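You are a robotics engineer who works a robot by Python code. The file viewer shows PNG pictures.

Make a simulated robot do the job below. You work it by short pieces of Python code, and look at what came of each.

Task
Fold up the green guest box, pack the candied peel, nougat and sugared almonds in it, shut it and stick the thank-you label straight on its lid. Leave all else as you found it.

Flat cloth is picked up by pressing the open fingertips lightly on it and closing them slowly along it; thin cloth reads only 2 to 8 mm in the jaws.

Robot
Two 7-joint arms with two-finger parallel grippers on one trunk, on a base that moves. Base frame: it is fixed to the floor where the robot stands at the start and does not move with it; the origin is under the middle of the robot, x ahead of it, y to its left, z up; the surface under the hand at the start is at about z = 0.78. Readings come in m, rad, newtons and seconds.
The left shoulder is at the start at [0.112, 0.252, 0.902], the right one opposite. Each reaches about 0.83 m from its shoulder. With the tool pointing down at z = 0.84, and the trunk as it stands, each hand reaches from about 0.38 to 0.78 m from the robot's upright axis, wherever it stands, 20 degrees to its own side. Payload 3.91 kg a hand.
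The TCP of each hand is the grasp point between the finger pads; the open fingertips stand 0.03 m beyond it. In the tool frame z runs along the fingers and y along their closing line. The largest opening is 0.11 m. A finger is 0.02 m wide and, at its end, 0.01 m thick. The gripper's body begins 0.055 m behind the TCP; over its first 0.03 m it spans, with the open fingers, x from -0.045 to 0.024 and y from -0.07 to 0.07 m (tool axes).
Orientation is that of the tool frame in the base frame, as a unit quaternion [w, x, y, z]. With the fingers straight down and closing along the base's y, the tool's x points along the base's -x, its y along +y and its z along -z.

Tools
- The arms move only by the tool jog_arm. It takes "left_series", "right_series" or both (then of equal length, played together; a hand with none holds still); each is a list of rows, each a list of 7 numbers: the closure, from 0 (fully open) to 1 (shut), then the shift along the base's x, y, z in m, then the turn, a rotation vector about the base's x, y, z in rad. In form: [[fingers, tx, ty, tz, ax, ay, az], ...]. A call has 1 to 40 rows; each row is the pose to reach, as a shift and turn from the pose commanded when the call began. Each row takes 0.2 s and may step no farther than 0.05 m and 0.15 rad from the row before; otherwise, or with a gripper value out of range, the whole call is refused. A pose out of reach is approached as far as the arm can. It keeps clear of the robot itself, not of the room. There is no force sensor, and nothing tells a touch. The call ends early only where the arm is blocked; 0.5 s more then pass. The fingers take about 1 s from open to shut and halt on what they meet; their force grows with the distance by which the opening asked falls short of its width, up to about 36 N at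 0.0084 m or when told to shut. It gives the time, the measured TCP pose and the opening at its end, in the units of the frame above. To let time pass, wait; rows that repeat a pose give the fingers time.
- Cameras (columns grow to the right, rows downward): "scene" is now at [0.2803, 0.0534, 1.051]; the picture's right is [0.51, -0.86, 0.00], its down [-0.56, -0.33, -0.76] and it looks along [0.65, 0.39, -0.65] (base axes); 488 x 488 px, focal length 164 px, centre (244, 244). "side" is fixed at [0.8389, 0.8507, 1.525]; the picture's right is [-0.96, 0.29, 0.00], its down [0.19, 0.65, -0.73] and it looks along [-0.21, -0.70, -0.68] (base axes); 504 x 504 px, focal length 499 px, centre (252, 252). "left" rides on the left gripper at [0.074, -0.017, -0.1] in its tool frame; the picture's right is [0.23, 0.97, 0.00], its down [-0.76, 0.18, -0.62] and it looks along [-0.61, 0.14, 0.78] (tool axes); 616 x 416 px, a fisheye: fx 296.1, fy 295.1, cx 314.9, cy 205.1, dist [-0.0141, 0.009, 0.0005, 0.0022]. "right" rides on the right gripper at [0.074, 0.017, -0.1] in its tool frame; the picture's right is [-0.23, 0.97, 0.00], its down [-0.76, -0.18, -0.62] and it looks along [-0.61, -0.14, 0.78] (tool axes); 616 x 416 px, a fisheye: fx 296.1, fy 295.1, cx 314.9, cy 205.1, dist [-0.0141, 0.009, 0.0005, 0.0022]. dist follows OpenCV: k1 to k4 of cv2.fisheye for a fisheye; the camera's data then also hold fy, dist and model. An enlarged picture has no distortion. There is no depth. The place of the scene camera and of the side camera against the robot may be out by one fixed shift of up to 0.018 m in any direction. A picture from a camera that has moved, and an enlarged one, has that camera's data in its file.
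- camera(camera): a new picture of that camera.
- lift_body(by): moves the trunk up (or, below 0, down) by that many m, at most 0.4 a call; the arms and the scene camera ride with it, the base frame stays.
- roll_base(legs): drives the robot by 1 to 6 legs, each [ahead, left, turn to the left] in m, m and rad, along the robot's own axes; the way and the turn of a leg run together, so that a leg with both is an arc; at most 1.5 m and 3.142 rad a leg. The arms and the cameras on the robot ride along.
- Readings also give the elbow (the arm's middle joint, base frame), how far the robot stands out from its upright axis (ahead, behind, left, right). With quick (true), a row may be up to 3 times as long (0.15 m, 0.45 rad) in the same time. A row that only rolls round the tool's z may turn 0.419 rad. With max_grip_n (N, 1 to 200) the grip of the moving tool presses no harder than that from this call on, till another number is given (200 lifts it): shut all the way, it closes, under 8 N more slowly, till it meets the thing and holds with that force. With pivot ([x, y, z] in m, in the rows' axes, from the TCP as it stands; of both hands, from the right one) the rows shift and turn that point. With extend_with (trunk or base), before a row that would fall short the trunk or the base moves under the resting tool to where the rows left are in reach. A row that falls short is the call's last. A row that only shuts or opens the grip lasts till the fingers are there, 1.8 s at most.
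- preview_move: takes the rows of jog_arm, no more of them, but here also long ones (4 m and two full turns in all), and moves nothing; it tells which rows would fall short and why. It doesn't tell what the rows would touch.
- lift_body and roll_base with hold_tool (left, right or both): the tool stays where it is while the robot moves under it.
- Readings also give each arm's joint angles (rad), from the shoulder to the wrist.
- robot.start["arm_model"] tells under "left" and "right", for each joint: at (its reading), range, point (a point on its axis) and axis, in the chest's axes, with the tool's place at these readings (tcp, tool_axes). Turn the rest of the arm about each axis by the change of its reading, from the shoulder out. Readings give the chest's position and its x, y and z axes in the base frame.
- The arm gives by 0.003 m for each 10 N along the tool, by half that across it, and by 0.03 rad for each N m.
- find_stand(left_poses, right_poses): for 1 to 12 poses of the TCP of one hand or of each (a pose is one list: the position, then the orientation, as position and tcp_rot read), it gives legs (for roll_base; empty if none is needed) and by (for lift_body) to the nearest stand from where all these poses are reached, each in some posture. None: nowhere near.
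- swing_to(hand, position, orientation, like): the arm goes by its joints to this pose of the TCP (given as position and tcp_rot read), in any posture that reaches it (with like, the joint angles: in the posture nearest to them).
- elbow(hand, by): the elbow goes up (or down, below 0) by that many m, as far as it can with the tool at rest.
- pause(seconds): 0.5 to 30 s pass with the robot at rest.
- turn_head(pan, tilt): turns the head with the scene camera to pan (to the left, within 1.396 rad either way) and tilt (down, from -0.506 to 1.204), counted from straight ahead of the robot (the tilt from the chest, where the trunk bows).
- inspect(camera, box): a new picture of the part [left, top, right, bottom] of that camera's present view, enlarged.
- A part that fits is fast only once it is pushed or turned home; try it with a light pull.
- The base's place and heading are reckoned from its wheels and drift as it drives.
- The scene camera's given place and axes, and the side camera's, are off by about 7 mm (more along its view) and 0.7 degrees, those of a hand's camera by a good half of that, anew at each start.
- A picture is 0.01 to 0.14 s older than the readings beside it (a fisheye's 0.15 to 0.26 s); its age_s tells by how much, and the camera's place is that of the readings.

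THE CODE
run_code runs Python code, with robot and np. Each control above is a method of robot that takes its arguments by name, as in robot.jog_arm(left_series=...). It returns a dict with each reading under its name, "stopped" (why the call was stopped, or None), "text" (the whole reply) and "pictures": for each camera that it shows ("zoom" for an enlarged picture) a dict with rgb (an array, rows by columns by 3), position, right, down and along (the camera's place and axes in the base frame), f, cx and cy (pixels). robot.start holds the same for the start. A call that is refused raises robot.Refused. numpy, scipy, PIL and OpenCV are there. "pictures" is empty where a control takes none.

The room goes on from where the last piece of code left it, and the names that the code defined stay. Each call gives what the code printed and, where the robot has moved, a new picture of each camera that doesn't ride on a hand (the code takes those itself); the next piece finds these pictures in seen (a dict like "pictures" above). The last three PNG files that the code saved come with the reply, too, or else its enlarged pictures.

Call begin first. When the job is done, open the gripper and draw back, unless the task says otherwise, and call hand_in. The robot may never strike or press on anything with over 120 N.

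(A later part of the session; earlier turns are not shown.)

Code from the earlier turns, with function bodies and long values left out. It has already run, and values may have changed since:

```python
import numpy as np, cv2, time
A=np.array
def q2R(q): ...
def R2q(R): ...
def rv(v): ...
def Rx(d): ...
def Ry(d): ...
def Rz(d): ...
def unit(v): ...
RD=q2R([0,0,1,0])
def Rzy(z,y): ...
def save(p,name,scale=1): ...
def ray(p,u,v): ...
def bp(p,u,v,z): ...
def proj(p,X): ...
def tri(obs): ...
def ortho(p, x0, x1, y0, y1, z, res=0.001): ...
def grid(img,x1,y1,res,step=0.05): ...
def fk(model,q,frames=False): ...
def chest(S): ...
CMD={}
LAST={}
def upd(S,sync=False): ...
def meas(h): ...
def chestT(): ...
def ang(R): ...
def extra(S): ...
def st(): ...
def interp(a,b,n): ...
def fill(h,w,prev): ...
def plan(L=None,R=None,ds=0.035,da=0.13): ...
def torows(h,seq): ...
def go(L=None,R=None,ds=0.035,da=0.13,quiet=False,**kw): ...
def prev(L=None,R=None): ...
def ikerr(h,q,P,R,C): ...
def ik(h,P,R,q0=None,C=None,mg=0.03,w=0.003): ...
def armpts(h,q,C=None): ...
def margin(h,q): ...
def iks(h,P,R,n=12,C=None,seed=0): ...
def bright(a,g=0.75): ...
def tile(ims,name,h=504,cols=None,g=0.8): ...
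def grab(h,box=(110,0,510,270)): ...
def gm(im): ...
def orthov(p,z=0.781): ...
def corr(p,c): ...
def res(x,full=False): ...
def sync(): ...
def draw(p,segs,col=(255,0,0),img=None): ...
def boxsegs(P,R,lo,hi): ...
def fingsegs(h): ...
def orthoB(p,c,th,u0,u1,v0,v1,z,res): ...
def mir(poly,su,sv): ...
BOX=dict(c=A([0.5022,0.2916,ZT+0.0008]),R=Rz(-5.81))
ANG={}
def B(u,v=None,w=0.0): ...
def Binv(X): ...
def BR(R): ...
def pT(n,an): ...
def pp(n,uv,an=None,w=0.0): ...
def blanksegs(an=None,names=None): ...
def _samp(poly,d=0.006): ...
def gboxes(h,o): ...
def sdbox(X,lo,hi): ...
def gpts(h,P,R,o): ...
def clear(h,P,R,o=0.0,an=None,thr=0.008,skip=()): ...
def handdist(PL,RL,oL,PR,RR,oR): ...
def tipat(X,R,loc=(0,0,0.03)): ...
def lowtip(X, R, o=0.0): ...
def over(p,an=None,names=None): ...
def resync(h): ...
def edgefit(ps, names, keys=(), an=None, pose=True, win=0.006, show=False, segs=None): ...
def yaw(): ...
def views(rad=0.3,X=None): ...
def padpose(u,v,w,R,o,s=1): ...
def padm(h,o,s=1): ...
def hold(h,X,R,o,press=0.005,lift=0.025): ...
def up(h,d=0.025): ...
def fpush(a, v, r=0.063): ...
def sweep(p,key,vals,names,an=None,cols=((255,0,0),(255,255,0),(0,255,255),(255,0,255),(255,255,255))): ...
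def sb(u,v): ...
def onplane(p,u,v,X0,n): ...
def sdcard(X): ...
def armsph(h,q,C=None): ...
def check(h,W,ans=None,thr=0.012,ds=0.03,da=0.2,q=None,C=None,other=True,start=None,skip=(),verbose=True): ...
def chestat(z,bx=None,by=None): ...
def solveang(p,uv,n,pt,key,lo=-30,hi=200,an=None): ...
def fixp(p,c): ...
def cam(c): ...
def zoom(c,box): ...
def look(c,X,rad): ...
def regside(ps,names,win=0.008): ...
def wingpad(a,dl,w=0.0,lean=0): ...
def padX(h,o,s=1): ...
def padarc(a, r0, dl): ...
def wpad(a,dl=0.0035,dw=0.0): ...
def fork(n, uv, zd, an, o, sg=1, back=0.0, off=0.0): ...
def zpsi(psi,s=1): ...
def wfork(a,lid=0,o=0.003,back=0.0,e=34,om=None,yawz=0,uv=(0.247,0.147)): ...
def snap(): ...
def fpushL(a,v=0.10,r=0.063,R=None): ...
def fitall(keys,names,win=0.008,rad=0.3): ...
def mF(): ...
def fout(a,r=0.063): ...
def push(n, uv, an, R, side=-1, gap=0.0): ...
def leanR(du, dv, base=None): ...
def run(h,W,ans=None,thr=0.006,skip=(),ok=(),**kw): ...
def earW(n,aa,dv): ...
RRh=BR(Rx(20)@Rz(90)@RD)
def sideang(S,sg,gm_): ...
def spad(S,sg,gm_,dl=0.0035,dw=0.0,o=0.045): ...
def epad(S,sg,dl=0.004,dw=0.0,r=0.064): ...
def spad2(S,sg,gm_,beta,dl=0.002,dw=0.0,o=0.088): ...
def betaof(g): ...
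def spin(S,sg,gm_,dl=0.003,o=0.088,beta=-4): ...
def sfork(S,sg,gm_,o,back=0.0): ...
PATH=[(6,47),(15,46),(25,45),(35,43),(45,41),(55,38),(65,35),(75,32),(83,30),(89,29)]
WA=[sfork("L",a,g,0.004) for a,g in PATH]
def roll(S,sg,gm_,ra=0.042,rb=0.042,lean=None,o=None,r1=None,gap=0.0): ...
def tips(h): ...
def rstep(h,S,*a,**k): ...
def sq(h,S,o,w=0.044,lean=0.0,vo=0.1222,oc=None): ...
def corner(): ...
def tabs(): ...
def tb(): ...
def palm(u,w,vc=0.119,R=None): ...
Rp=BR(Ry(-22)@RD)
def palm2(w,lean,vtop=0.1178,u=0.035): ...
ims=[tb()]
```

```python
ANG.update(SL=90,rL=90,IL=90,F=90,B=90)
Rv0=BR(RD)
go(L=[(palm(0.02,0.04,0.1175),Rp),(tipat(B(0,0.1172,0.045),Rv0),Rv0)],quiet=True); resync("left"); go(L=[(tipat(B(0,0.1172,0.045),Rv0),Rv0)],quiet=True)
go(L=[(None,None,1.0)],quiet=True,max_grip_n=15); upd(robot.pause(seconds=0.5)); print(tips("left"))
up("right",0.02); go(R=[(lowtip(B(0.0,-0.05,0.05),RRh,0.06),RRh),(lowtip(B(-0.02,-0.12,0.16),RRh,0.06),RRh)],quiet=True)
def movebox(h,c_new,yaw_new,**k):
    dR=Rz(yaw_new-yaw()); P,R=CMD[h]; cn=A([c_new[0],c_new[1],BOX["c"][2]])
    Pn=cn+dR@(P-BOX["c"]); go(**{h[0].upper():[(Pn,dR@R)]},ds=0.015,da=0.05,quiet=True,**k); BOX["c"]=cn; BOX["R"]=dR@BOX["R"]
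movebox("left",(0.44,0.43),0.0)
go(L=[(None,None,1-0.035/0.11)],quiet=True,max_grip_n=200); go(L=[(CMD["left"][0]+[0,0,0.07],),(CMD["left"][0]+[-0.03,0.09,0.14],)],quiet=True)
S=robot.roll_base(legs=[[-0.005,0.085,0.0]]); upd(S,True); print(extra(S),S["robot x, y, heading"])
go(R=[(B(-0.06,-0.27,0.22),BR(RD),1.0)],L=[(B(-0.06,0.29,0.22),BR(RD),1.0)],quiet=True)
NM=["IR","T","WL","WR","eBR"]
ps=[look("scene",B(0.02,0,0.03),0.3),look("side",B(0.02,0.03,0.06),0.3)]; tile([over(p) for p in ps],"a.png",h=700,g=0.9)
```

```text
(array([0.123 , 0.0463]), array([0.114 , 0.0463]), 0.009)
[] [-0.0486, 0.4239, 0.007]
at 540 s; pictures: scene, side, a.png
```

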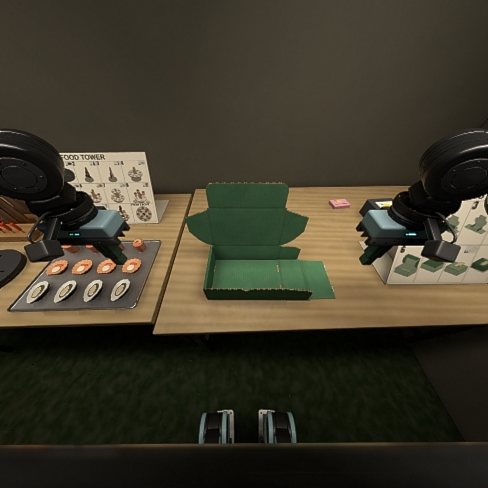

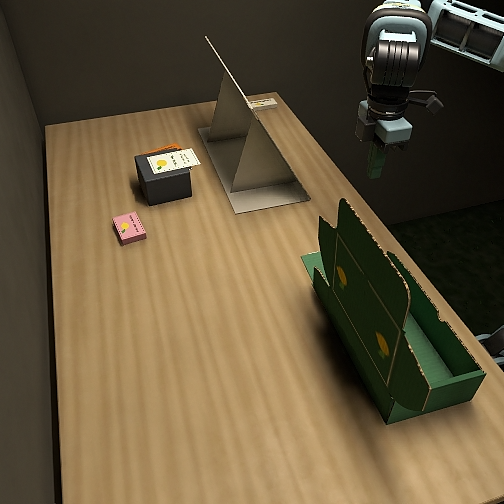

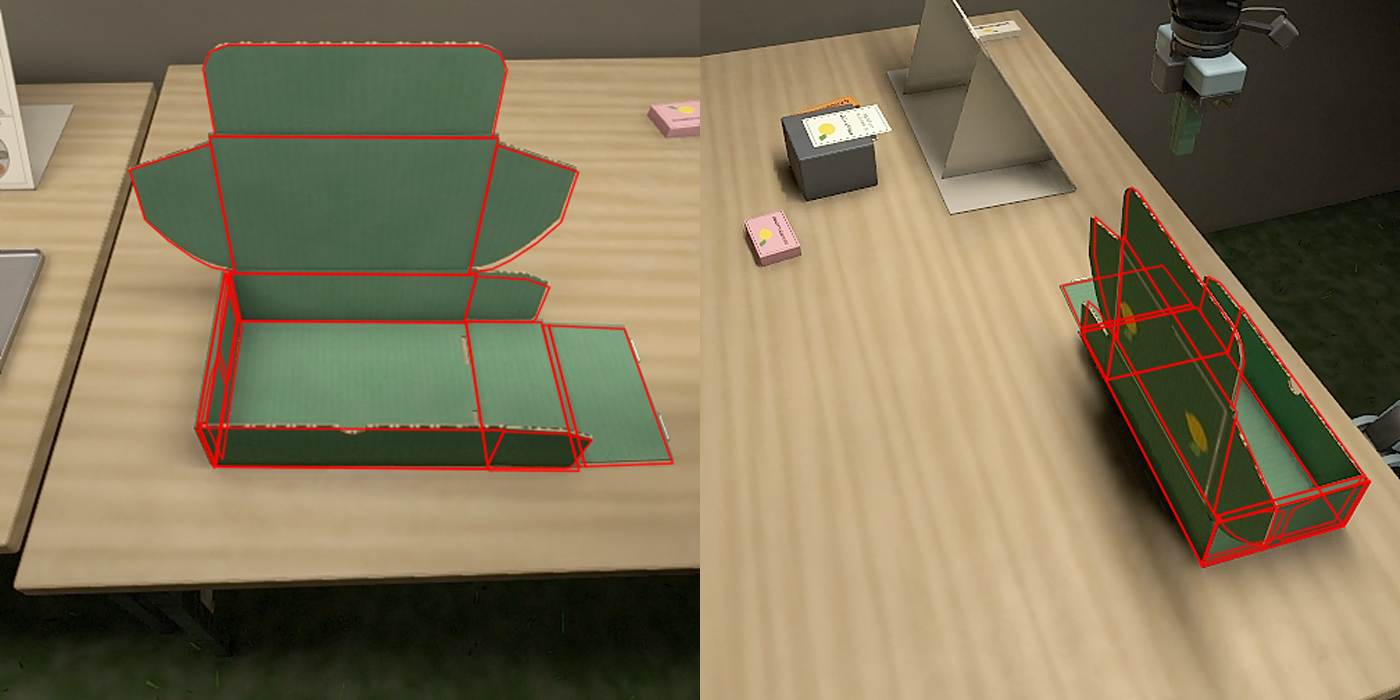

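```python
ps=[look("scene",B(0.02,0,0.03),0.3),look("side",B(0.02,0.03,0.06),0.3)]
regside(ps,NM); ps=fitall(["lid"],NM)
RLh=BR(Rx(-12)@Rz(-90)@RD)
run("left",[(lowtip(B(-0.003,0.055,0.15),RLh,0.07),RLh,1-0.07/0.11),(lowtip(B(-0.003,0.055,0.03),RLh,0.07),)],quiet=True)
print(clear("left",lowtip(B(-0.003,0.055,0),RLh,0.07),RLh,0.07,skip=("base",),thr=0.012))
hold("left",B(-0.003,0.055,0),RLh,0.07,press=0.005)
aa=[-14,0,15,30,45,60,75,90,105,120,130,135]; W=earW("eFR",aa,26)
W0=[(W[0][0]+[0,0.0,0.09],W[0][1],1.0),W[0]]; run("right",W0,quiet=True); resync("right")
run("right",W[1:],[{"eFR":a} for a in aa[1:]],ok=("eFR-tip","eFR-sh"))
go(R=earW("eFR",[122,105,85,70],26),quiet=True); P=CMD["right"][0]; go(R=[(P+[0,-0.03,0.02],),(P+[0,-0.10,0.10],)],quiet=True)
ANG["eFR"]=90; ps=fitall(["lid"],NM); X=B(-0.04,-0.12,0.04); i1=sweep(look("scene",X,0.09),"eFR",[80,90],["eFR","F"])
aa=[-14,0,15,30,45,60,75,90,105,120,130,136]; W=earW("eBR",aa,45)
W0=[(B(0.04,-0.28,0.10),W[0][1],1.0),(W[0][0]+[0,-0.05,0.03],),W[0]]; b,q=check("right",W0,thr=0.03); check("right",W[1:],[{"eBR":a} for a in aa[1:]],q=q,start=W[0],thr=0.012)
tile([i1],"a.png",h=500,g=1)
```

```text
fit n 8 med mm 0.07 c [0.4387 0.4303 0.781 ] yaw 1.06 {}
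fit n 79 med mm 0.52 c [0.4414 0.4293 0.781 ] yaw 0.64 {}
fit n 87 med mm 0.46 c [0.4421 0.4294 0.781 ] yaw 0.49 {'lid': np.float64(-4.5)}
check left {} q [ 2.03  0.45 -1.89  1.73  1.58 -1.05 -0.31]
[('table', 'tip+', 1.0), ('table', 'tip-', 1.0)]
check right {} q [ 1.79  1.09 -1.85  2.32  1.01 -0.81  1.37]
check right {'eFR-tip+': (-0.0, 6), 'eFR-tip-': (0.0011, 0)} q [ 1.87  0.68 -1.78  1.76  1.77 -0.97  0.95]
L [0.4379 0.4903 0.8144] err mm [-0.6 -0.3  6. ] rot deg [ 0.2 -0.   0.1] open 0.0698 q [ 1.99  0.43 -1.93  1.69  1.54 -1.   -0.31]
R [0.4174 0.3258 0.8269] err mm [ 0.7 -0.2  1.2] rot deg [-0.1  0.   0.1] open 0.0 q [ 1.87  0.67 -1.78  1.75  1.77 -0.97  0.95]
fit n 82 med mm 0.43 c [0.442  0.4291 0.781 ] yaw 0.69 {'lid': np.float64(-4.7)}
check right {'ik': (0.0197, 0), 'arm-card': (-0.0073, 0), 'hand-card': (-0.0112, 0), 'hand-tab': (0.0248, 2), 'eBR-tip+': (0.0153, 2), 'eBR-tip-': (0.015, 2), 'eBR-sh+': (0.0196, 2), 'eBR-sh-': (0.019, 2), 'SR-tip+': (0.0246, 2), 'SR-tip-': (0.0184, 2), 'WR-body': (0.0235, 2)} q [ 1.73  0.54 -1.61  0.89  2.33 -1.27  0.1 ]
check right {'eBR-tip+': (0.0004, 8), 'eBR-tip-': (0.0013, 0), 'eBR-sh+': (0.0057, 0), 'eBR-sh-': (0.0056, 0), 'SR-tip-': (0.0092, 2), 'base-tip-': (0.0093, 10), 'WR-motor': (0.0119, 10)} q [ 1.77  0.77 -1.77  1.68  1.94 -0.57  0.55]
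at 555 s; pictures: scene, side, a.png
```

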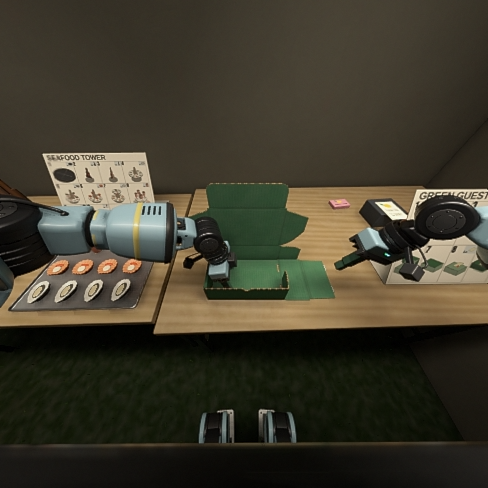

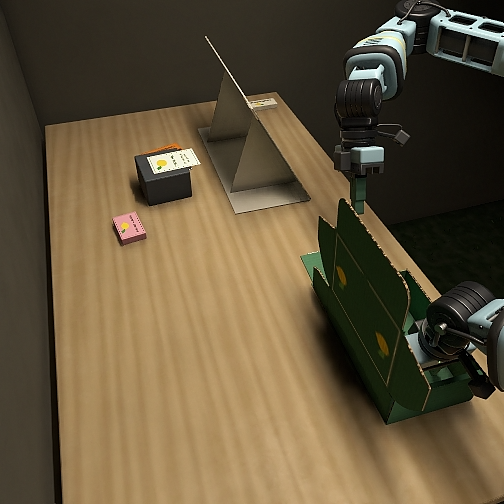

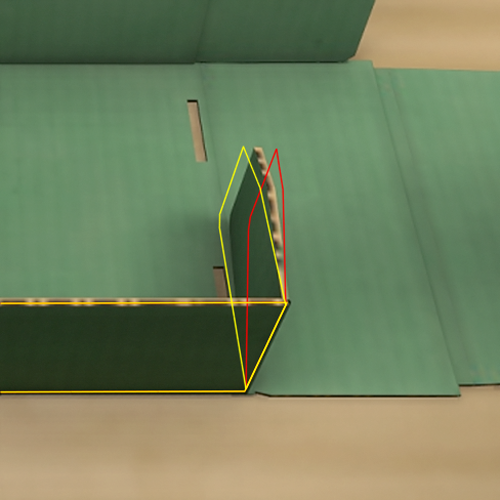

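```python
ANG["eFR"]=86
aa=[-14,0,15,30,45,60,75,90,105,120,131,138]; W=earW("eBR",aa,42); R0=W[0][1]
W0=[(tipat(B(0.0,-0.20,0.06),leanR(0,-40)),leanR(0,-40),1.0),(tipat(B(0.04,-0.215,0.035),R0),R0,1.0),(tipat(B(0.10,-0.212,0.025),R0),R0,1.0),W[0]]
b,q=check("right",W0,thr=0.03); assert min(v[0] for k,v in b.items() if "card" in k or k=="ik")>0.012 and min(v[0] for v in b.values())>0.004
go(R=W0,quiet=True); print(LAST["right_elbow"]); resync("right"); run("right",W[1:],[{"eBR":a} for a in aa[1:]],ok=("eBR-tip","eBR-sh"))
go(R=earW("eBR",[125,105,85,70],42),quiet=True); P=CMD["right"][0]; go(R=[(P+[0,-0.03,0.02],),(P+[-0.06,-0.06,0.13],BR(Rx(20)@RD))],quiet=True)
ANG["eBR"]=90; NM=["IR","T","WL","WR"]; ps=fitall(["lid"],NM)
tile([sweep(look("scene",B(0.0,-0.12,0.04),0.1),"eBR",[80,90],["eBR","eFR","B"]),over(ps[1])],"a.png",h=600,g=1)
```

```text
check right {'ik': (0.0196, 1), 'arm-card': (0.013, 2), 'hand-tab': (0.0263, 3), 'IR-tip-': (0.0218, 2), 'eBR-tip+': (0.014, 2), 'eBR-tip-': (0.014, 3), 'eBR-sh+': (0.0199, 3), 'rR-tip-': (0.023, 3), 'IR-tip+': (0.029, 2), 'rR-tip+': (0.0298, 2), 'eBR-sh-': (0.0192, 3), 'SR-tip+': (0.0247, 3), 'SR-tip-': (0.0188, 3), 'WR-body': (0.0209, 3)} q [ 1.75  0.53 -1.62  0.91  2.28 -1.27  0.14]
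[0.3119, 0.0368, 1.0536]
check right {'eBR-tip+': (0.0005, 8), 'eBR-tip-': (0.0012, 0), 'eBR-sh+': (0.0058, 0), 'eBR-sh-': (0.0058, 0)} q [ 1.81  0.76 -1.8   1.7   1.84 -0.57  0.67]
L [0.4376 0.49   0.8145] err mm [-0.9 -0.6  6.1] rot deg [ 0.3 -0.1 -0.1] open 0.0697 q [ 1.99  0.43 -1.93  1.7   1.54 -1.   -0.31]
R [0.4728 0.3209 0.8208] err mm [ 0.5 -1.6 -0.3] rot deg [-0.3 -0.  -0.1] open 0.0 q [ 1.85  0.75 -1.85  1.7   1.87 -0.55  0.66]
fit n 78 med mm 0.37 c [0.4415 0.4285 0.781 ] yaw 0.53 {'lid': np.float64(-4.8)}
at 564 s; pictures: scene, side, a.png
```

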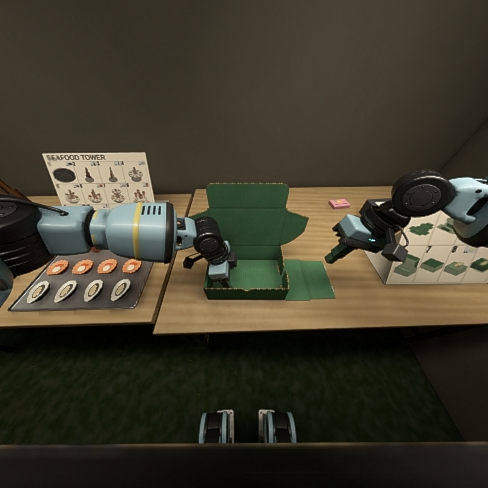

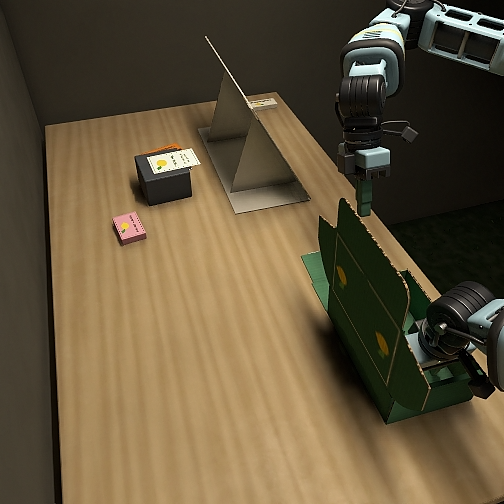

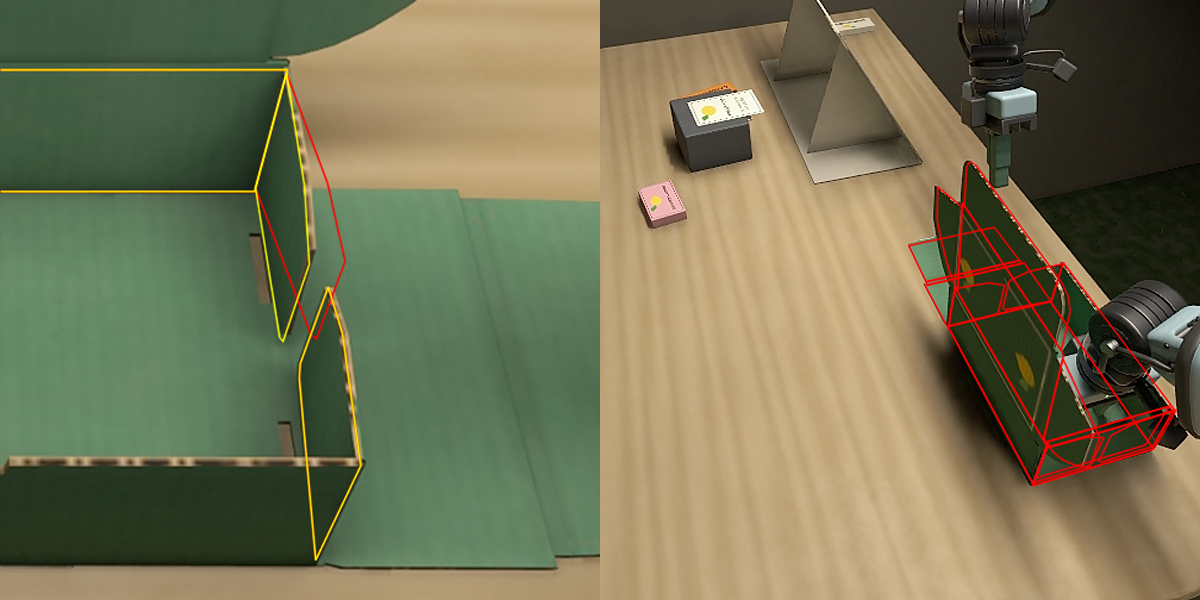

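```python
aa=[70,85,105,120,132,141]; W=earW("eFR",aa,26); run("right",[(W[0][0]+[0,-0.02,0.04],W[0][1],1.0)]+W,[{"eFR":86}]+[{"eFR":max(a,86)} for a in aa],ok=("eFR-tip","eFR-sh"),quiet=True)
go(R=earW("eFR",[122,105,85,70],26),quiet=True); P=CMD["right"][0]; go(R=[(P+[0,-0.03,0.02],),(B(0,-0.25,0.14),BR(RD),0.2)],quiet=True); ANG["eFR"]=90
ps=fitall([],NM); i0=sweep(look("scene",B(0.0,-0.12,0.04),0.1),"eFR",[80,90],["eBR","eFR"])
c_=BOX["c"].copy(),BOX["R"].copy(); pr=look("right",B(0,-0.24,0),0.11); edgefit([pr],["IR"]); BOX["c"],BOX["R"]=c_
SRn=["SR","rR","IR"]
W=[spad2("R",0,0,-2,-0.01,0.04),spad2("R",0,0,-2,-0.01,0.008)]; run("right",W,quiet=True); resync("right")
go(R=[spad2("R",0,0,-2,-0.006,-0.0008)],ds=0.004,quiet=True); print(LAST["right_opening"],Binv(padX("right",0.088,-1)))
for dl in (0.001,0.003):
    go(R=[spad2("R",0,0,-2,dl,-0.0008)],quiet=True); print(dl,Binv(padX("right",0.088,-1)),LAST["right_opening"])
for g_ in (5,12,19,26):
    go(R=[spad2("R",0,g_,betaof(g_),0.003,-0.0005)],quiet=True); print(g_,Binv(padX("right",0.088,-1)),LAST["right_opening"])
an={**ANG,**sideang("R",0,26)}
tile([i0,look("right",padX("right",0.088,-1),0.04),over(look("scene",B(0,-0.2,0.03),0.12),an,SRn)],"a.png",h=560,g=0.9)
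```

```text
check right {'eFR-tip+': (0.0007, 3)} q [ 1.9   0.66 -1.84  1.75  1.81 -0.94  0.94]
fit n 76 med mm 0.4 c [0.4414 0.4284 0.781 ] yaw 0.53 {}
fit n 21 med mm 0.16 c [0.4393 0.4293 0.781 ] yaw 0.66 {}
check right {} q [ 2.04  0.82 -2.01  1.79  1.51 -1.13  0.98]
0.0884 [ 0.     -0.2889 -0.0009]
0.001 [ 0.0009 -0.282  -0.0007] 0.0885
0.003 [ 0.0004 -0.2812 -0.001 ] 0.0885
5 [-0.0008 -0.279   0.0043] 0.0884
12 [ 0.0005 -0.2759  0.0129] 0.0884
19 [ 0.0004 -0.2742  0.0234] 0.0879
26 [ 0.0013 -0.2724  0.0316] 0.0878
at 578 s; pictures: scene, side, a.png
```

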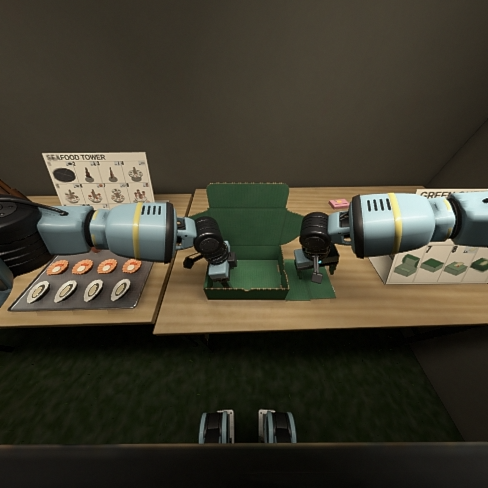

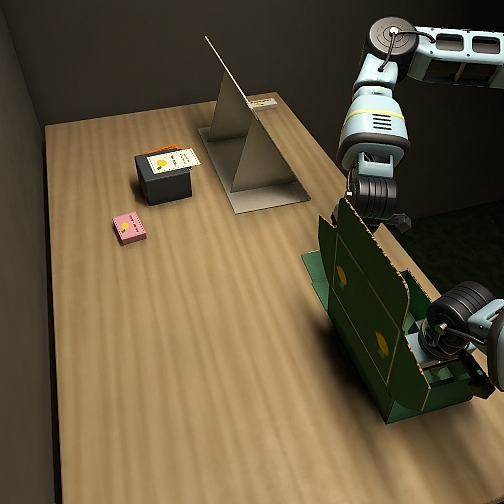

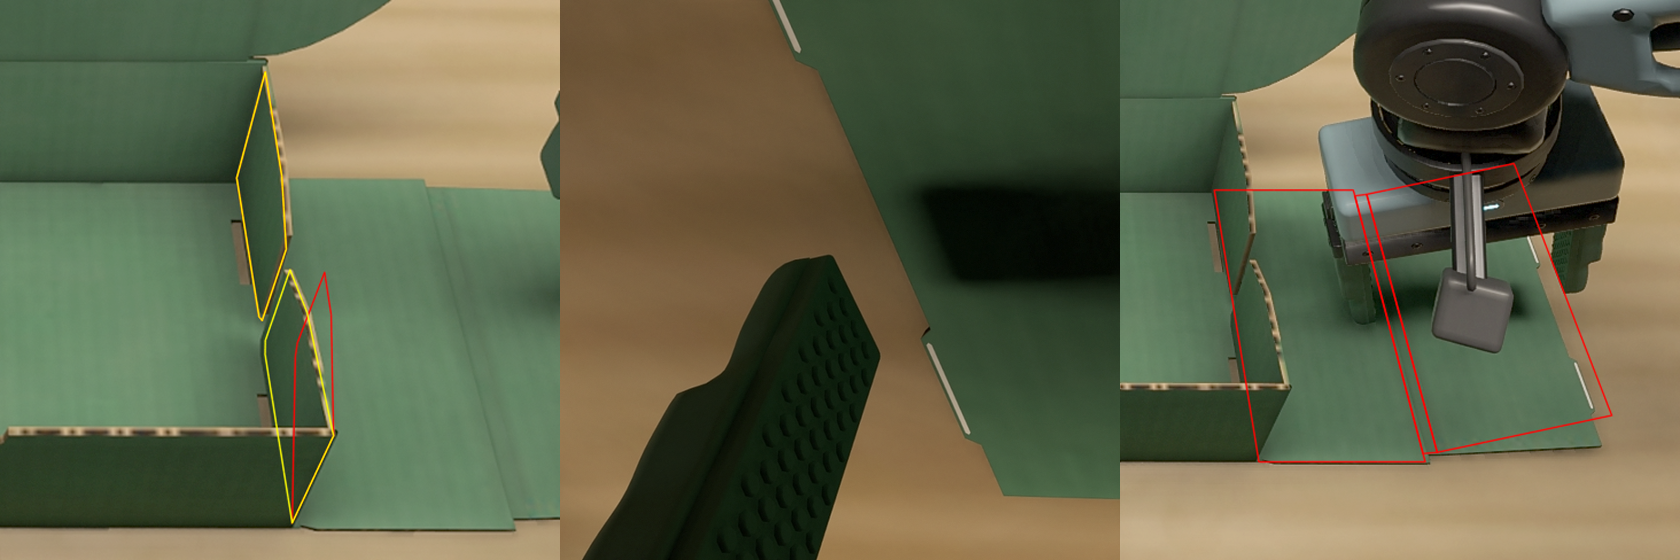

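```python
go(R=[(B(0,-0.245,0.09),BR(RD),0.2)],quiet=True); upd(robot.pause(seconds=0.5))
c_=BOX["c"].copy(),BOX["R"].copy(); pr=look("right",B(0,-0.24,0),0.11); edgefit([pr],["IR"]); dv=Binv(c_[0])[1]; print("edge shift",dv); cR_=BOX["c"].copy(),BOX["R"].copy()
W=[spad2("R",0,0,-2.5,-0.01,0.03),spad2("R",0,0,-2.5,-0.01,0.008)]; go(R=W,quiet=True); resync("right")
go(R=[spad2("R",0,0,-2.5,-0.006,-0.0015)],ds=0.004,quiet=True); print(LAST["right_opening"],Binv(padX("right",0.088,-1)))
for dl in (0.0,0.002,0.004):
    go(R=[spad2("R",0,0,-2.5,dl,-0.0015)],quiet=True); print(dl,Binv(padX("right",0.088,-1)),LAST["right_opening"])
i0=look("right",padX("right",0.088,-1),0.03)
for g_ in (5,12):
    go(R=[spad2("R",0,g_,betaof(g_)-0.5,0.004,-0.0005)],quiet=True); print(g_,Binv(padX("right",0.088,-1)),LAST["right_opening"])
an={**ANG,**sideang("R",0,12)}
tile([i0,look("right",padX("right",0.088,-1),0.03),over(look("scene",B(0,-0.2,0.03),0.12),an,SRn)],"a.png",h=560,g=0.8)
```

```text
fit n 14 med mm 0.28 c [0.4495 0.4276 0.781 ] yaw -1.55 {}
edge shift 0.0005961394134866487
0.0885 [ 0.0011 -0.2886 -0.0007]
0.0 [-0.0004 -0.2852  0.0007] 0.089
0.002 [ 0.0004 -0.2821  0.0001] 0.089
0.004 [ 0.0004 -0.281  -0.0015] 0.089
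5 [ 0.0001 -0.2797  0.0049] 0.0889
12 [-0.0005 -0.2783  0.0156] 0.0888
at 585 s; pictures: scene, side, a.png
```

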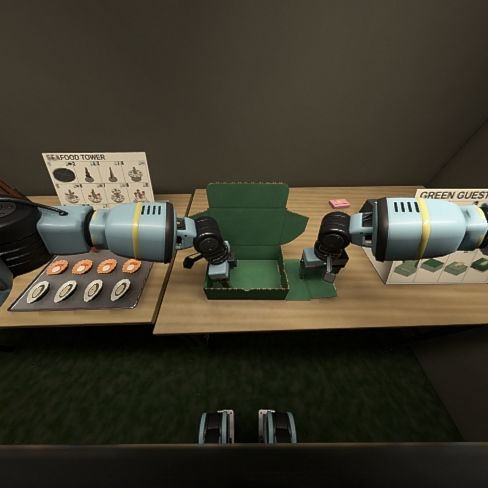

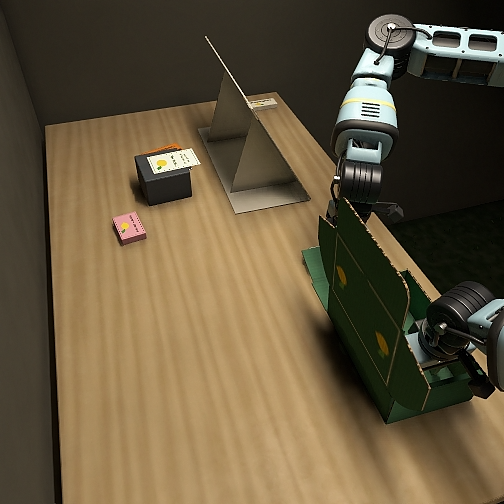

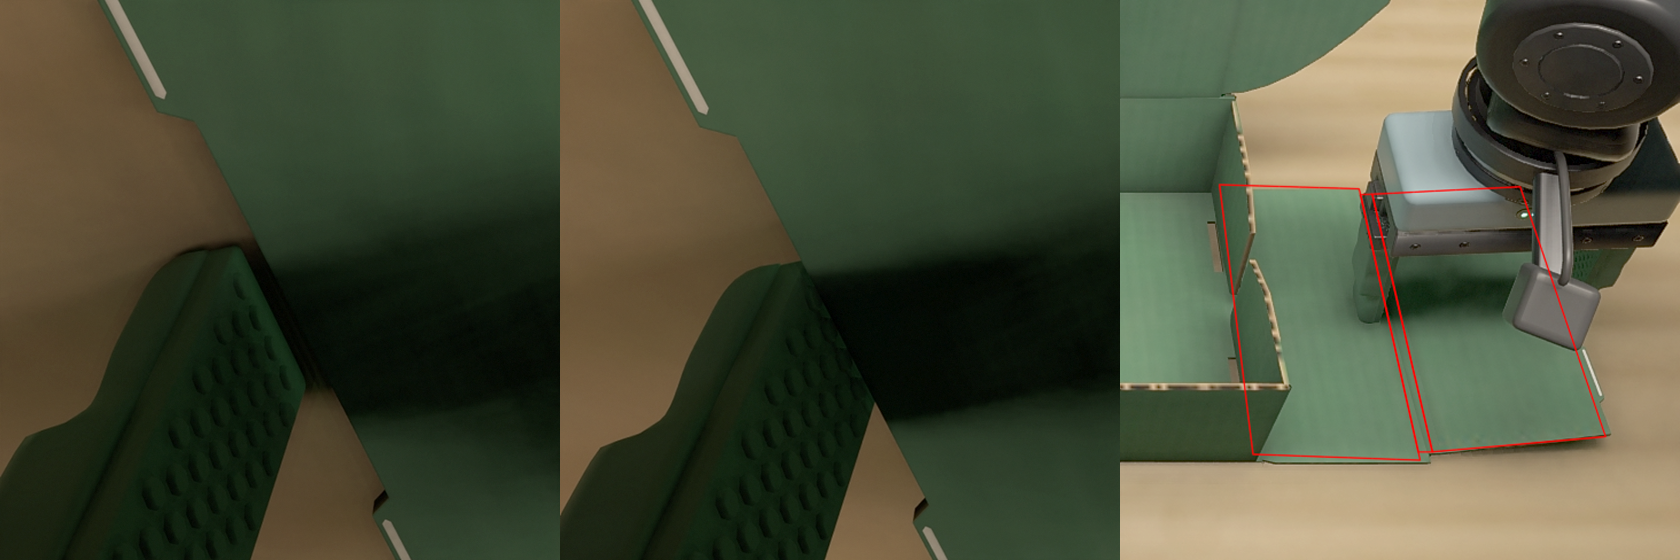

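```python
Xa=B(0,-0.283,0); BOX["c"],BOX["R"]=c_[0].copy(),c_[1].copy(); print(Binv(Xa))
for g_,be in ((19,betaof(19)-0.5),(26,betaof(26)-0.5),(32,17),(38,12)):
    go(R=[spad2("R",0,g_,be,0.0045,-0.0005)],quiet=True); print(g_,Binv(padX("right",0.088,-1)),LAST["right_opening"])
for g_,be in ((44,7),(51,2),(58,-2),(66,-4),(74,-4),(82,-4),(90,-4)):
    go(R=[spin("R",0,g_,0.0055,beta=be)],quiet=True); print(g_,Binv(padX("right",0.088,-1)),LAST["right_opening"])
i1=over(look("scene",B(0,-0.2,0.05),0.12),{**ANG,**sideang("R",0,90)},SRn)
go(R=[spin("R",0,80,0.002),spin("R",0,65,0.0),spin("R",0,50,-0.004),(spin("R",0,45,-0.004)[0]+[0,-0.03,0.05],)],quiet=True)
X=B(0,-0.22,0.03); p1=look("scene",X,0.12); p2=look("right",X,0.09)
d=edgefit([p1],["IR"],keys=["IR"],an={**ANG,"SR":0,"rR":19,"IR":26},pose=False,win=0.015)
tile([i1,over(p1,d,SRn),over(p2,d,SRn)],"a.png",h=560,g=0.9)
```

```text
[-0.0022 -0.2837  0.    ]
19 [-0.0005 -0.2762  0.023 ] 0.0886
26 [ 0.0006 -0.2718  0.0335] 0.089
32 [ 0.0006 -0.2686  0.0386] 0.0891
38 [-0.0001 -0.2641  0.0455] 0.0893
44 [-0.0001 -0.2581  0.0536] 0.0893
51 [-0.0006 -0.2517  0.061 ] 0.0891
58 [ 0.001  -0.2437  0.0652] 0.0887
66 [ 0.0007 -0.2339  0.071 ] 0.0886
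74 [-0.0005 -0.225   0.0741] 0.0886
82 [ 0.     -0.2147  0.0756] 0.0885
90 [ 0.0004 -0.2044  0.0771] 0.0886
fit n 13 med mm 0.3 c [0.4414 0.4284 0.781 ] yaw 0.53 {'IR': np.float64(17.0)}
at 594 s; pictures: scene, side, a.png
```

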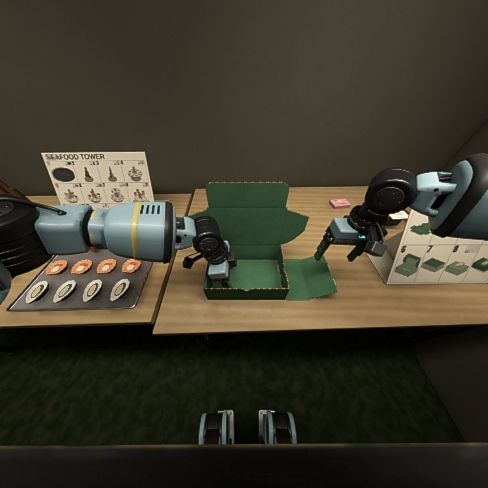

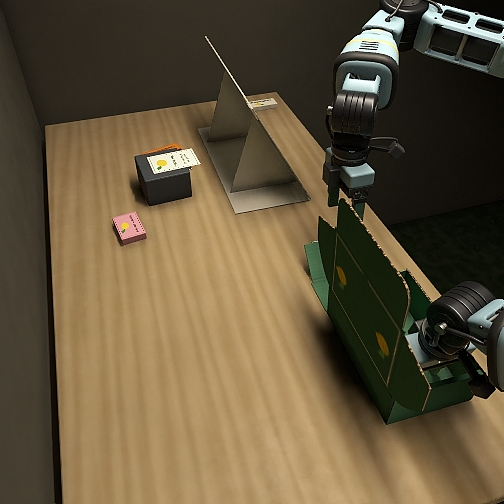

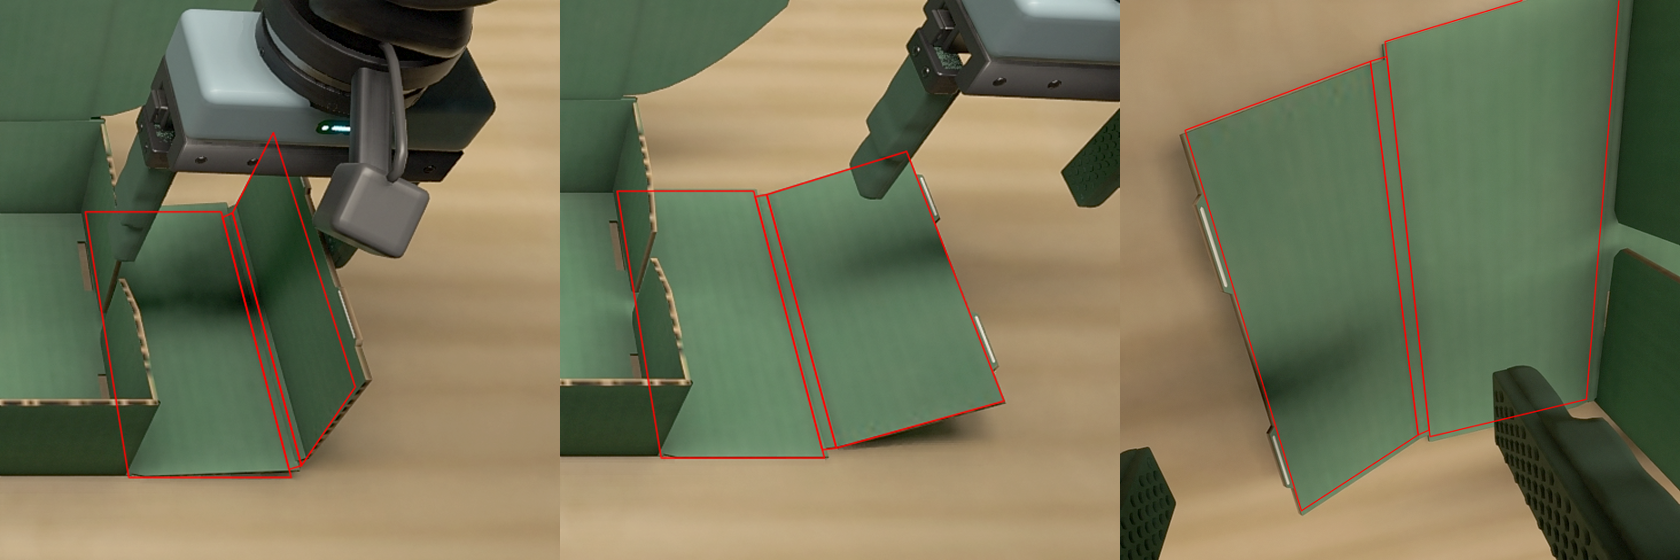

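```python
ANG.update(SR=0,rR=18,IR=18)
F0=sfork("R",0,36,0.016)[0]; ex=BOX["R"][:,0]
W=[(F0[0]-0.105*ex+[0,0,0.08],BR(Rx(30)@RD),F0[2]),(F0[0]-0.105*ex,)+F0[1:],(F0[0]-0.01*ex,)+F0[1:]]
b,q=check("right",W,thr=0.025); assert min(v[0] for v in b.values())>0.0035 and min([v[0] for k,v in b.items() if "card" in k]+[1])>0.012
go(R=W[:2],quiet=True); resync("right"); go(R=W[1:2],quiet=True); print(LAST["right_elbow"])
PATH=[(6,37),(15,38),(25,38),(35,37),(45,36),(55,35),(65,33),(75,31),(83,29),(90,26)]; WA=[sfork("R",a,g,0.004) for a,g in PATH]
check("right",[w[0] for w in WA],[w[1] for w in WA],q=q,start=W[-1],skip=("IR",),thr=0.02)
X=B(-0.05,-0.25,0.04); tile([over(look("scene",X,0.1),None,SRn),over(look("right",X,0.06),None,SRn)],"a.png",h=560,g=0.8)
```

```text
check right {'ik': (0.0194, 1), 'arm-card': (0.0104, 2), 'hand-card': (0.0057, 2), 'hand-tab': (0.0195, 1), 'IR-tip-': (0.008, 2), 'IR-sh-': (0.008, 2), 'IR-tip+': (0.008, 2), 'IR-sh+': (0.008, 2)} q [ 1.75  1.08 -1.79  1.59  2.53 -0.86 -0.12]
Traceback (most recent call last):
  File "code97", line 4, in <module>
    b,q=check("right",W,thr=0.025); assert min(v[0] for v in b.values())>0.0035 and min([v[0] for k,v in b.items() if "card" in k]+[1])>0.012
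                                           ^^^^^^^^^^^^^^^^^^^^^^^^^^^^^^^^^^^^^^^^^^^^^^^^^^^^^^^^^^^^^^^^^^^^^^^^^^^^^^^^^^^^^^^^^^^^^^^^^^
AssertionError
at 594 s; pictures: none, as the robot has not moved
```

```python
def sfork(S,sg,gm_,o,back=0.0,u=0.0):
    s=1 if S=="L" else -1; an=sideang(S,sg,gm_)
    return fork("I"+S,(u,s*0.240),(0,-s),an,o,-s,back),an
F0=sfork("R",0,36,0.016,u=-0.04)[0]
W=[(F0[0]-0.06*ex+[0,0,0.08],BR(Rx(30)@RD),F0[2]),(F0[0]-0.06*ex,)+F0[1:],F0]
b,q=check("right",W,thr=0.025); assert min(v[0] for v in b.values())>0.0035 and min([v[0] for k,v in b.items() if "card" in k]+[1])>0.015
go(R=W[:2],quiet=True); resync("right"); go(R=W[1:2],quiet=True); print(LAST["right_elbow"])
PATH=[(6,37),(15,38),(25,38),(35,37),(45,36),(55,35),(65,33),(75,31),(83,29),(90,26)]; WA=[sfork("R",a,g,0.004,u=-0.04) for a,g in PATH]
check("right",[w[0] for w in WA],[w[1] for w in WA],q=q,start=W[-1],skip=("IR",),thr=0.02)
X=B(-0.05,-0.25,0.04); tile([over(look("scene",X,0.1),None,SRn),over(look("right",X,0.06),None,SRn)],"a.png",h=560,g=0.8)
```

```text
check right {'ik': (0.0194, 1), 'hand-tab': (0.0195, 1), 'IR-tip-': (0.008, 2), 'IR-sh-': (0.008, 2), 'IR-tip+': (0.008, 2), 'IR-sh+': (0.008, 2)} q [ 1.73  1.16 -1.81  1.71  2.5  -0.81 -0.1 ]
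[0.1289, -0.1345, 1.092]
check right {'ik': (0.0194, 1)} q [ 2.35  0.15 -2.08  1.74  1.78 -1.53  1.45]
at 596 s; pictures: scene, side, a.png
```

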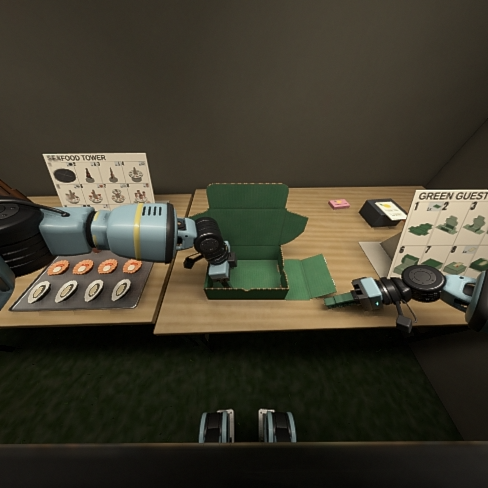

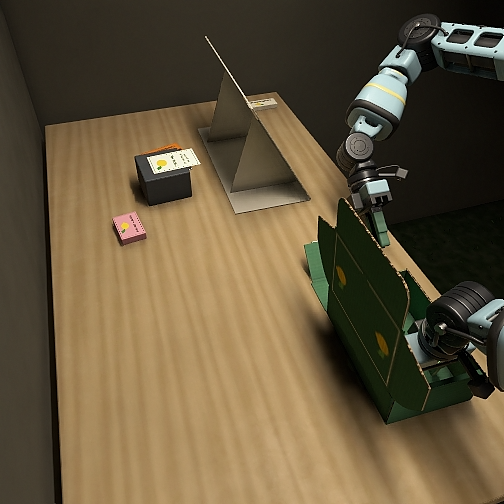

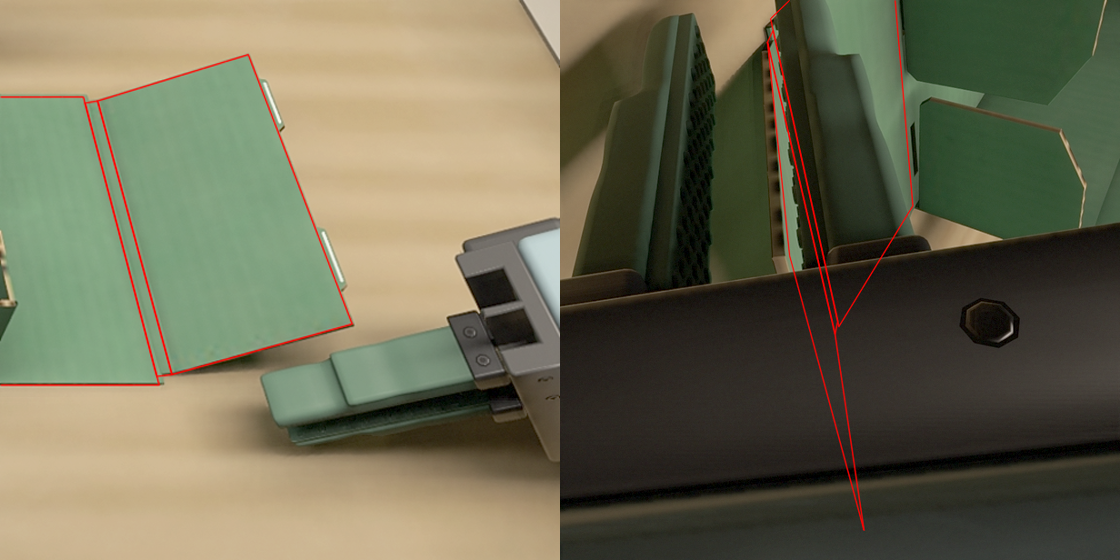

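```python
go(R=[F0],ds=0.02,quiet=True); go(R=[sfork("R",0,36,0.004,u=-0.04)[0]]*2,quiet=True)
go(R=[w[0] for w in WA[:8]],da=0.09,quiet=True); X=B(0,-0.12,0.06); i0=over(look("scene",X,0.11),{**ANG,**WA[7][1]},SRn+["eFR","eBR"])
go(R=[w[0] for w in WA[8:]]); robot.pause(seconds=1); i1=over(look("scene",X,0.11),{**ANG,**WA[-1][1]},SRn)
go(R=[sfork("R",a,g,0.004,u=-0.04)[0] for a,g in ((80,29),(68,33),(57,35))],quiet=True)
go(R=[sfork("R",57,35,0.03,u=-0.04)[0]]*2+[sfork("R",57,35,0.03,0.065,u=-0.04)[0]],quiet=True)
ANG.update(sideang("R",56,34)); X=B(0,-0.15,0.07); p1=look("scene",X,0.14)
tile([i0,i1,over(p1)],"a.png",h=560,g=0.9)
```

```text
L [0.4381 0.49   0.8145] err mm [-0.4 -0.6  6.1] rot deg [ 0.1 -0.3  0. ] open 0.0699 q [ 1.99  0.43 -1.92  1.69  1.54 -1.01 -0.31]
R [0.4034 0.3371 0.9278] err mm [ 1.2 -0.7  3.5] rot deg [-0.8 -0.8 -0.5] open 0.0051 q [ 2.41  0.12 -2.13  1.74  1.83 -1.5   1.45]
at 607 s; pictures: scene, side, a.png
```

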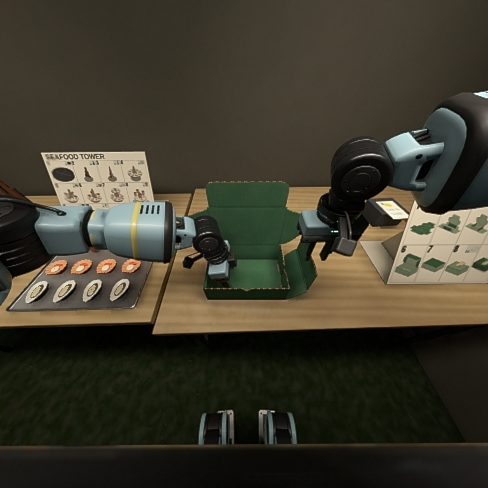

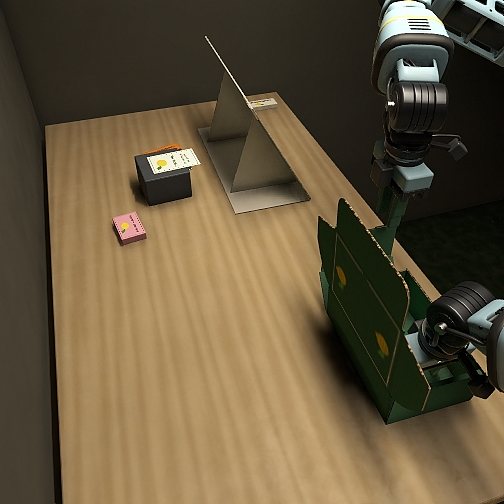

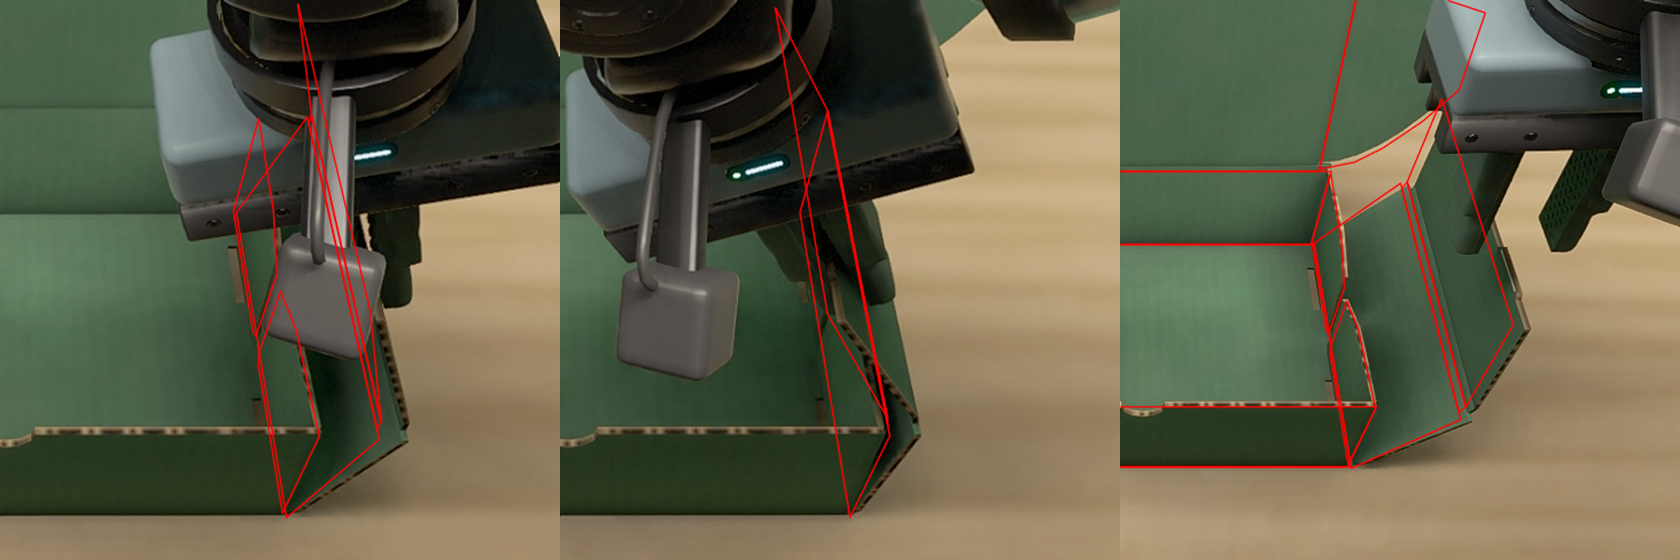

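```python
import os
upd(robot.pause(seconds=0.5)); st(); print(tips("right"))
ps=[look("scene",B(0,-0.1,0.03),0.2),cam("right"),cam("side")]
tile([over(ps[0]),over(ps[1]),ps[2]],"a.png",h=520)
l0,o0=roll("R",78,65)[2:]; print(l0,o0)
W=[];AN=[]
w,an=sfork("R",57,35,0.03,0.065,u=-0.04)
for a in [dict(sg=53,gm_=33,lean=l0,o=o0,gap=0.02),dict(sg=53,gm_=33,lean=l0,o=o0,gap=0.0),dict(sg=67,gm_=53,lean=l0,o=o0),dict(sg=78,gm_=65),dict(sg=85,gm_=72),dict(sg=89,gm_=80),dict(sg=90,gm_=90),dict(sg=89,gm_=120),dict(sg=89,gm_=150)]:
    w,an,ln,o=roll("R",**a); W.append(w); AN.append(an); print(a,ln,o,Binv(w[0]))
check("right",W,AN)
```

```text
L [0.4381 0.49   0.8145] err mm [-0.4 -0.6  6.1] rot deg [ 0.1 -0.1  0. ] open 0.0698 q [ 1.99  0.44 -1.92  1.7   1.54 -1.01 -0.31]
R [0.4031 0.2683 0.9822] err mm [ 0.3  0.5 -0.7] rot deg [-0.3 -0.1 -0.3] open 0.0301 q [ 2.53  0.61 -2.05  1.99  1.86 -1.3   1.24]
(array([-0.1459,  0.1706]), array([-0.176 ,  0.1718]), 0.0301)
67.42651529447365 0.07425113976219656
{'sg': 53, 'gm_': 33, 'lean': np.float64(67.42651529447365), 'o': np.float64(0.07425113976219656), 'gap': 0.02} 67.42651529447365 0.07425113976219656 [ 0.     -0.2357  0.0868]
{'sg': 53, 'gm_': 33, 'lean': np.float64(67.42651529447365), 'o': np.float64(0.07425113976219656), 'gap': 0.0} 67.42651529447365 0.07425113976219656 [ 0.     -0.2157  0.0882]
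{'sg': 67, 'gm_': 53, 'lean': np.float64(67.42651529447365), 'o': np.float64(0.07425113976219656)} 67.42651529447365 0.07425113976219656 [ 0.     -0.1723  0.0933]
{'sg': 78, 'gm_': 65} 67.42651529447365 0.07425113976219656 [ 0.     -0.1432  0.0867]
{'sg': 85, 'gm_': 72} 56.6491343285725 0.07164821410116162 [ 0.     -0.13    0.0882]
{'sg': 89, 'gm_': 80} 48.30598759283193 0.06837865884721968 [ 0.     -0.1214  0.0875]
{'sg': 90, 'gm_': 90} 41.82693885761466 0.06387357388301858 [ 0.     -0.1172  0.0857]
{'sg': 89, 'gm_': 120} 25.816464962661566 0.04792805727646736 [ 0.     -0.1132  0.0794]
{'sg': 89, 'gm_': 150} 6.505758791151889 0.029279623061940842 [-0.     -0.1106  0.0734]
check right {'arm-card': (0.0075, 0), 'hand-card': (-0.0018, 0), 'IR-tip+': (-0.0016, 1), 'eFR-tip-': (0.0033, 6), 'eBR-tip-': (0.0033, 6), 'SR-tip-': (0.0011, 8), 'eFR-sh-': (0.009, 8), 'eBR-sh-': (0.009, 8), 'SR-sh-': (0.004, 8), 'rR-tip-': (0.0098, 8), 'rR-sh-': (0.0045, 8), 'IR-sh-': (0.011, 8)} q [ 2.47  0.28 -2.46  1.78  2.03 -0.69  1.08]
at 607 s; pictures: scene, side, a.png
```

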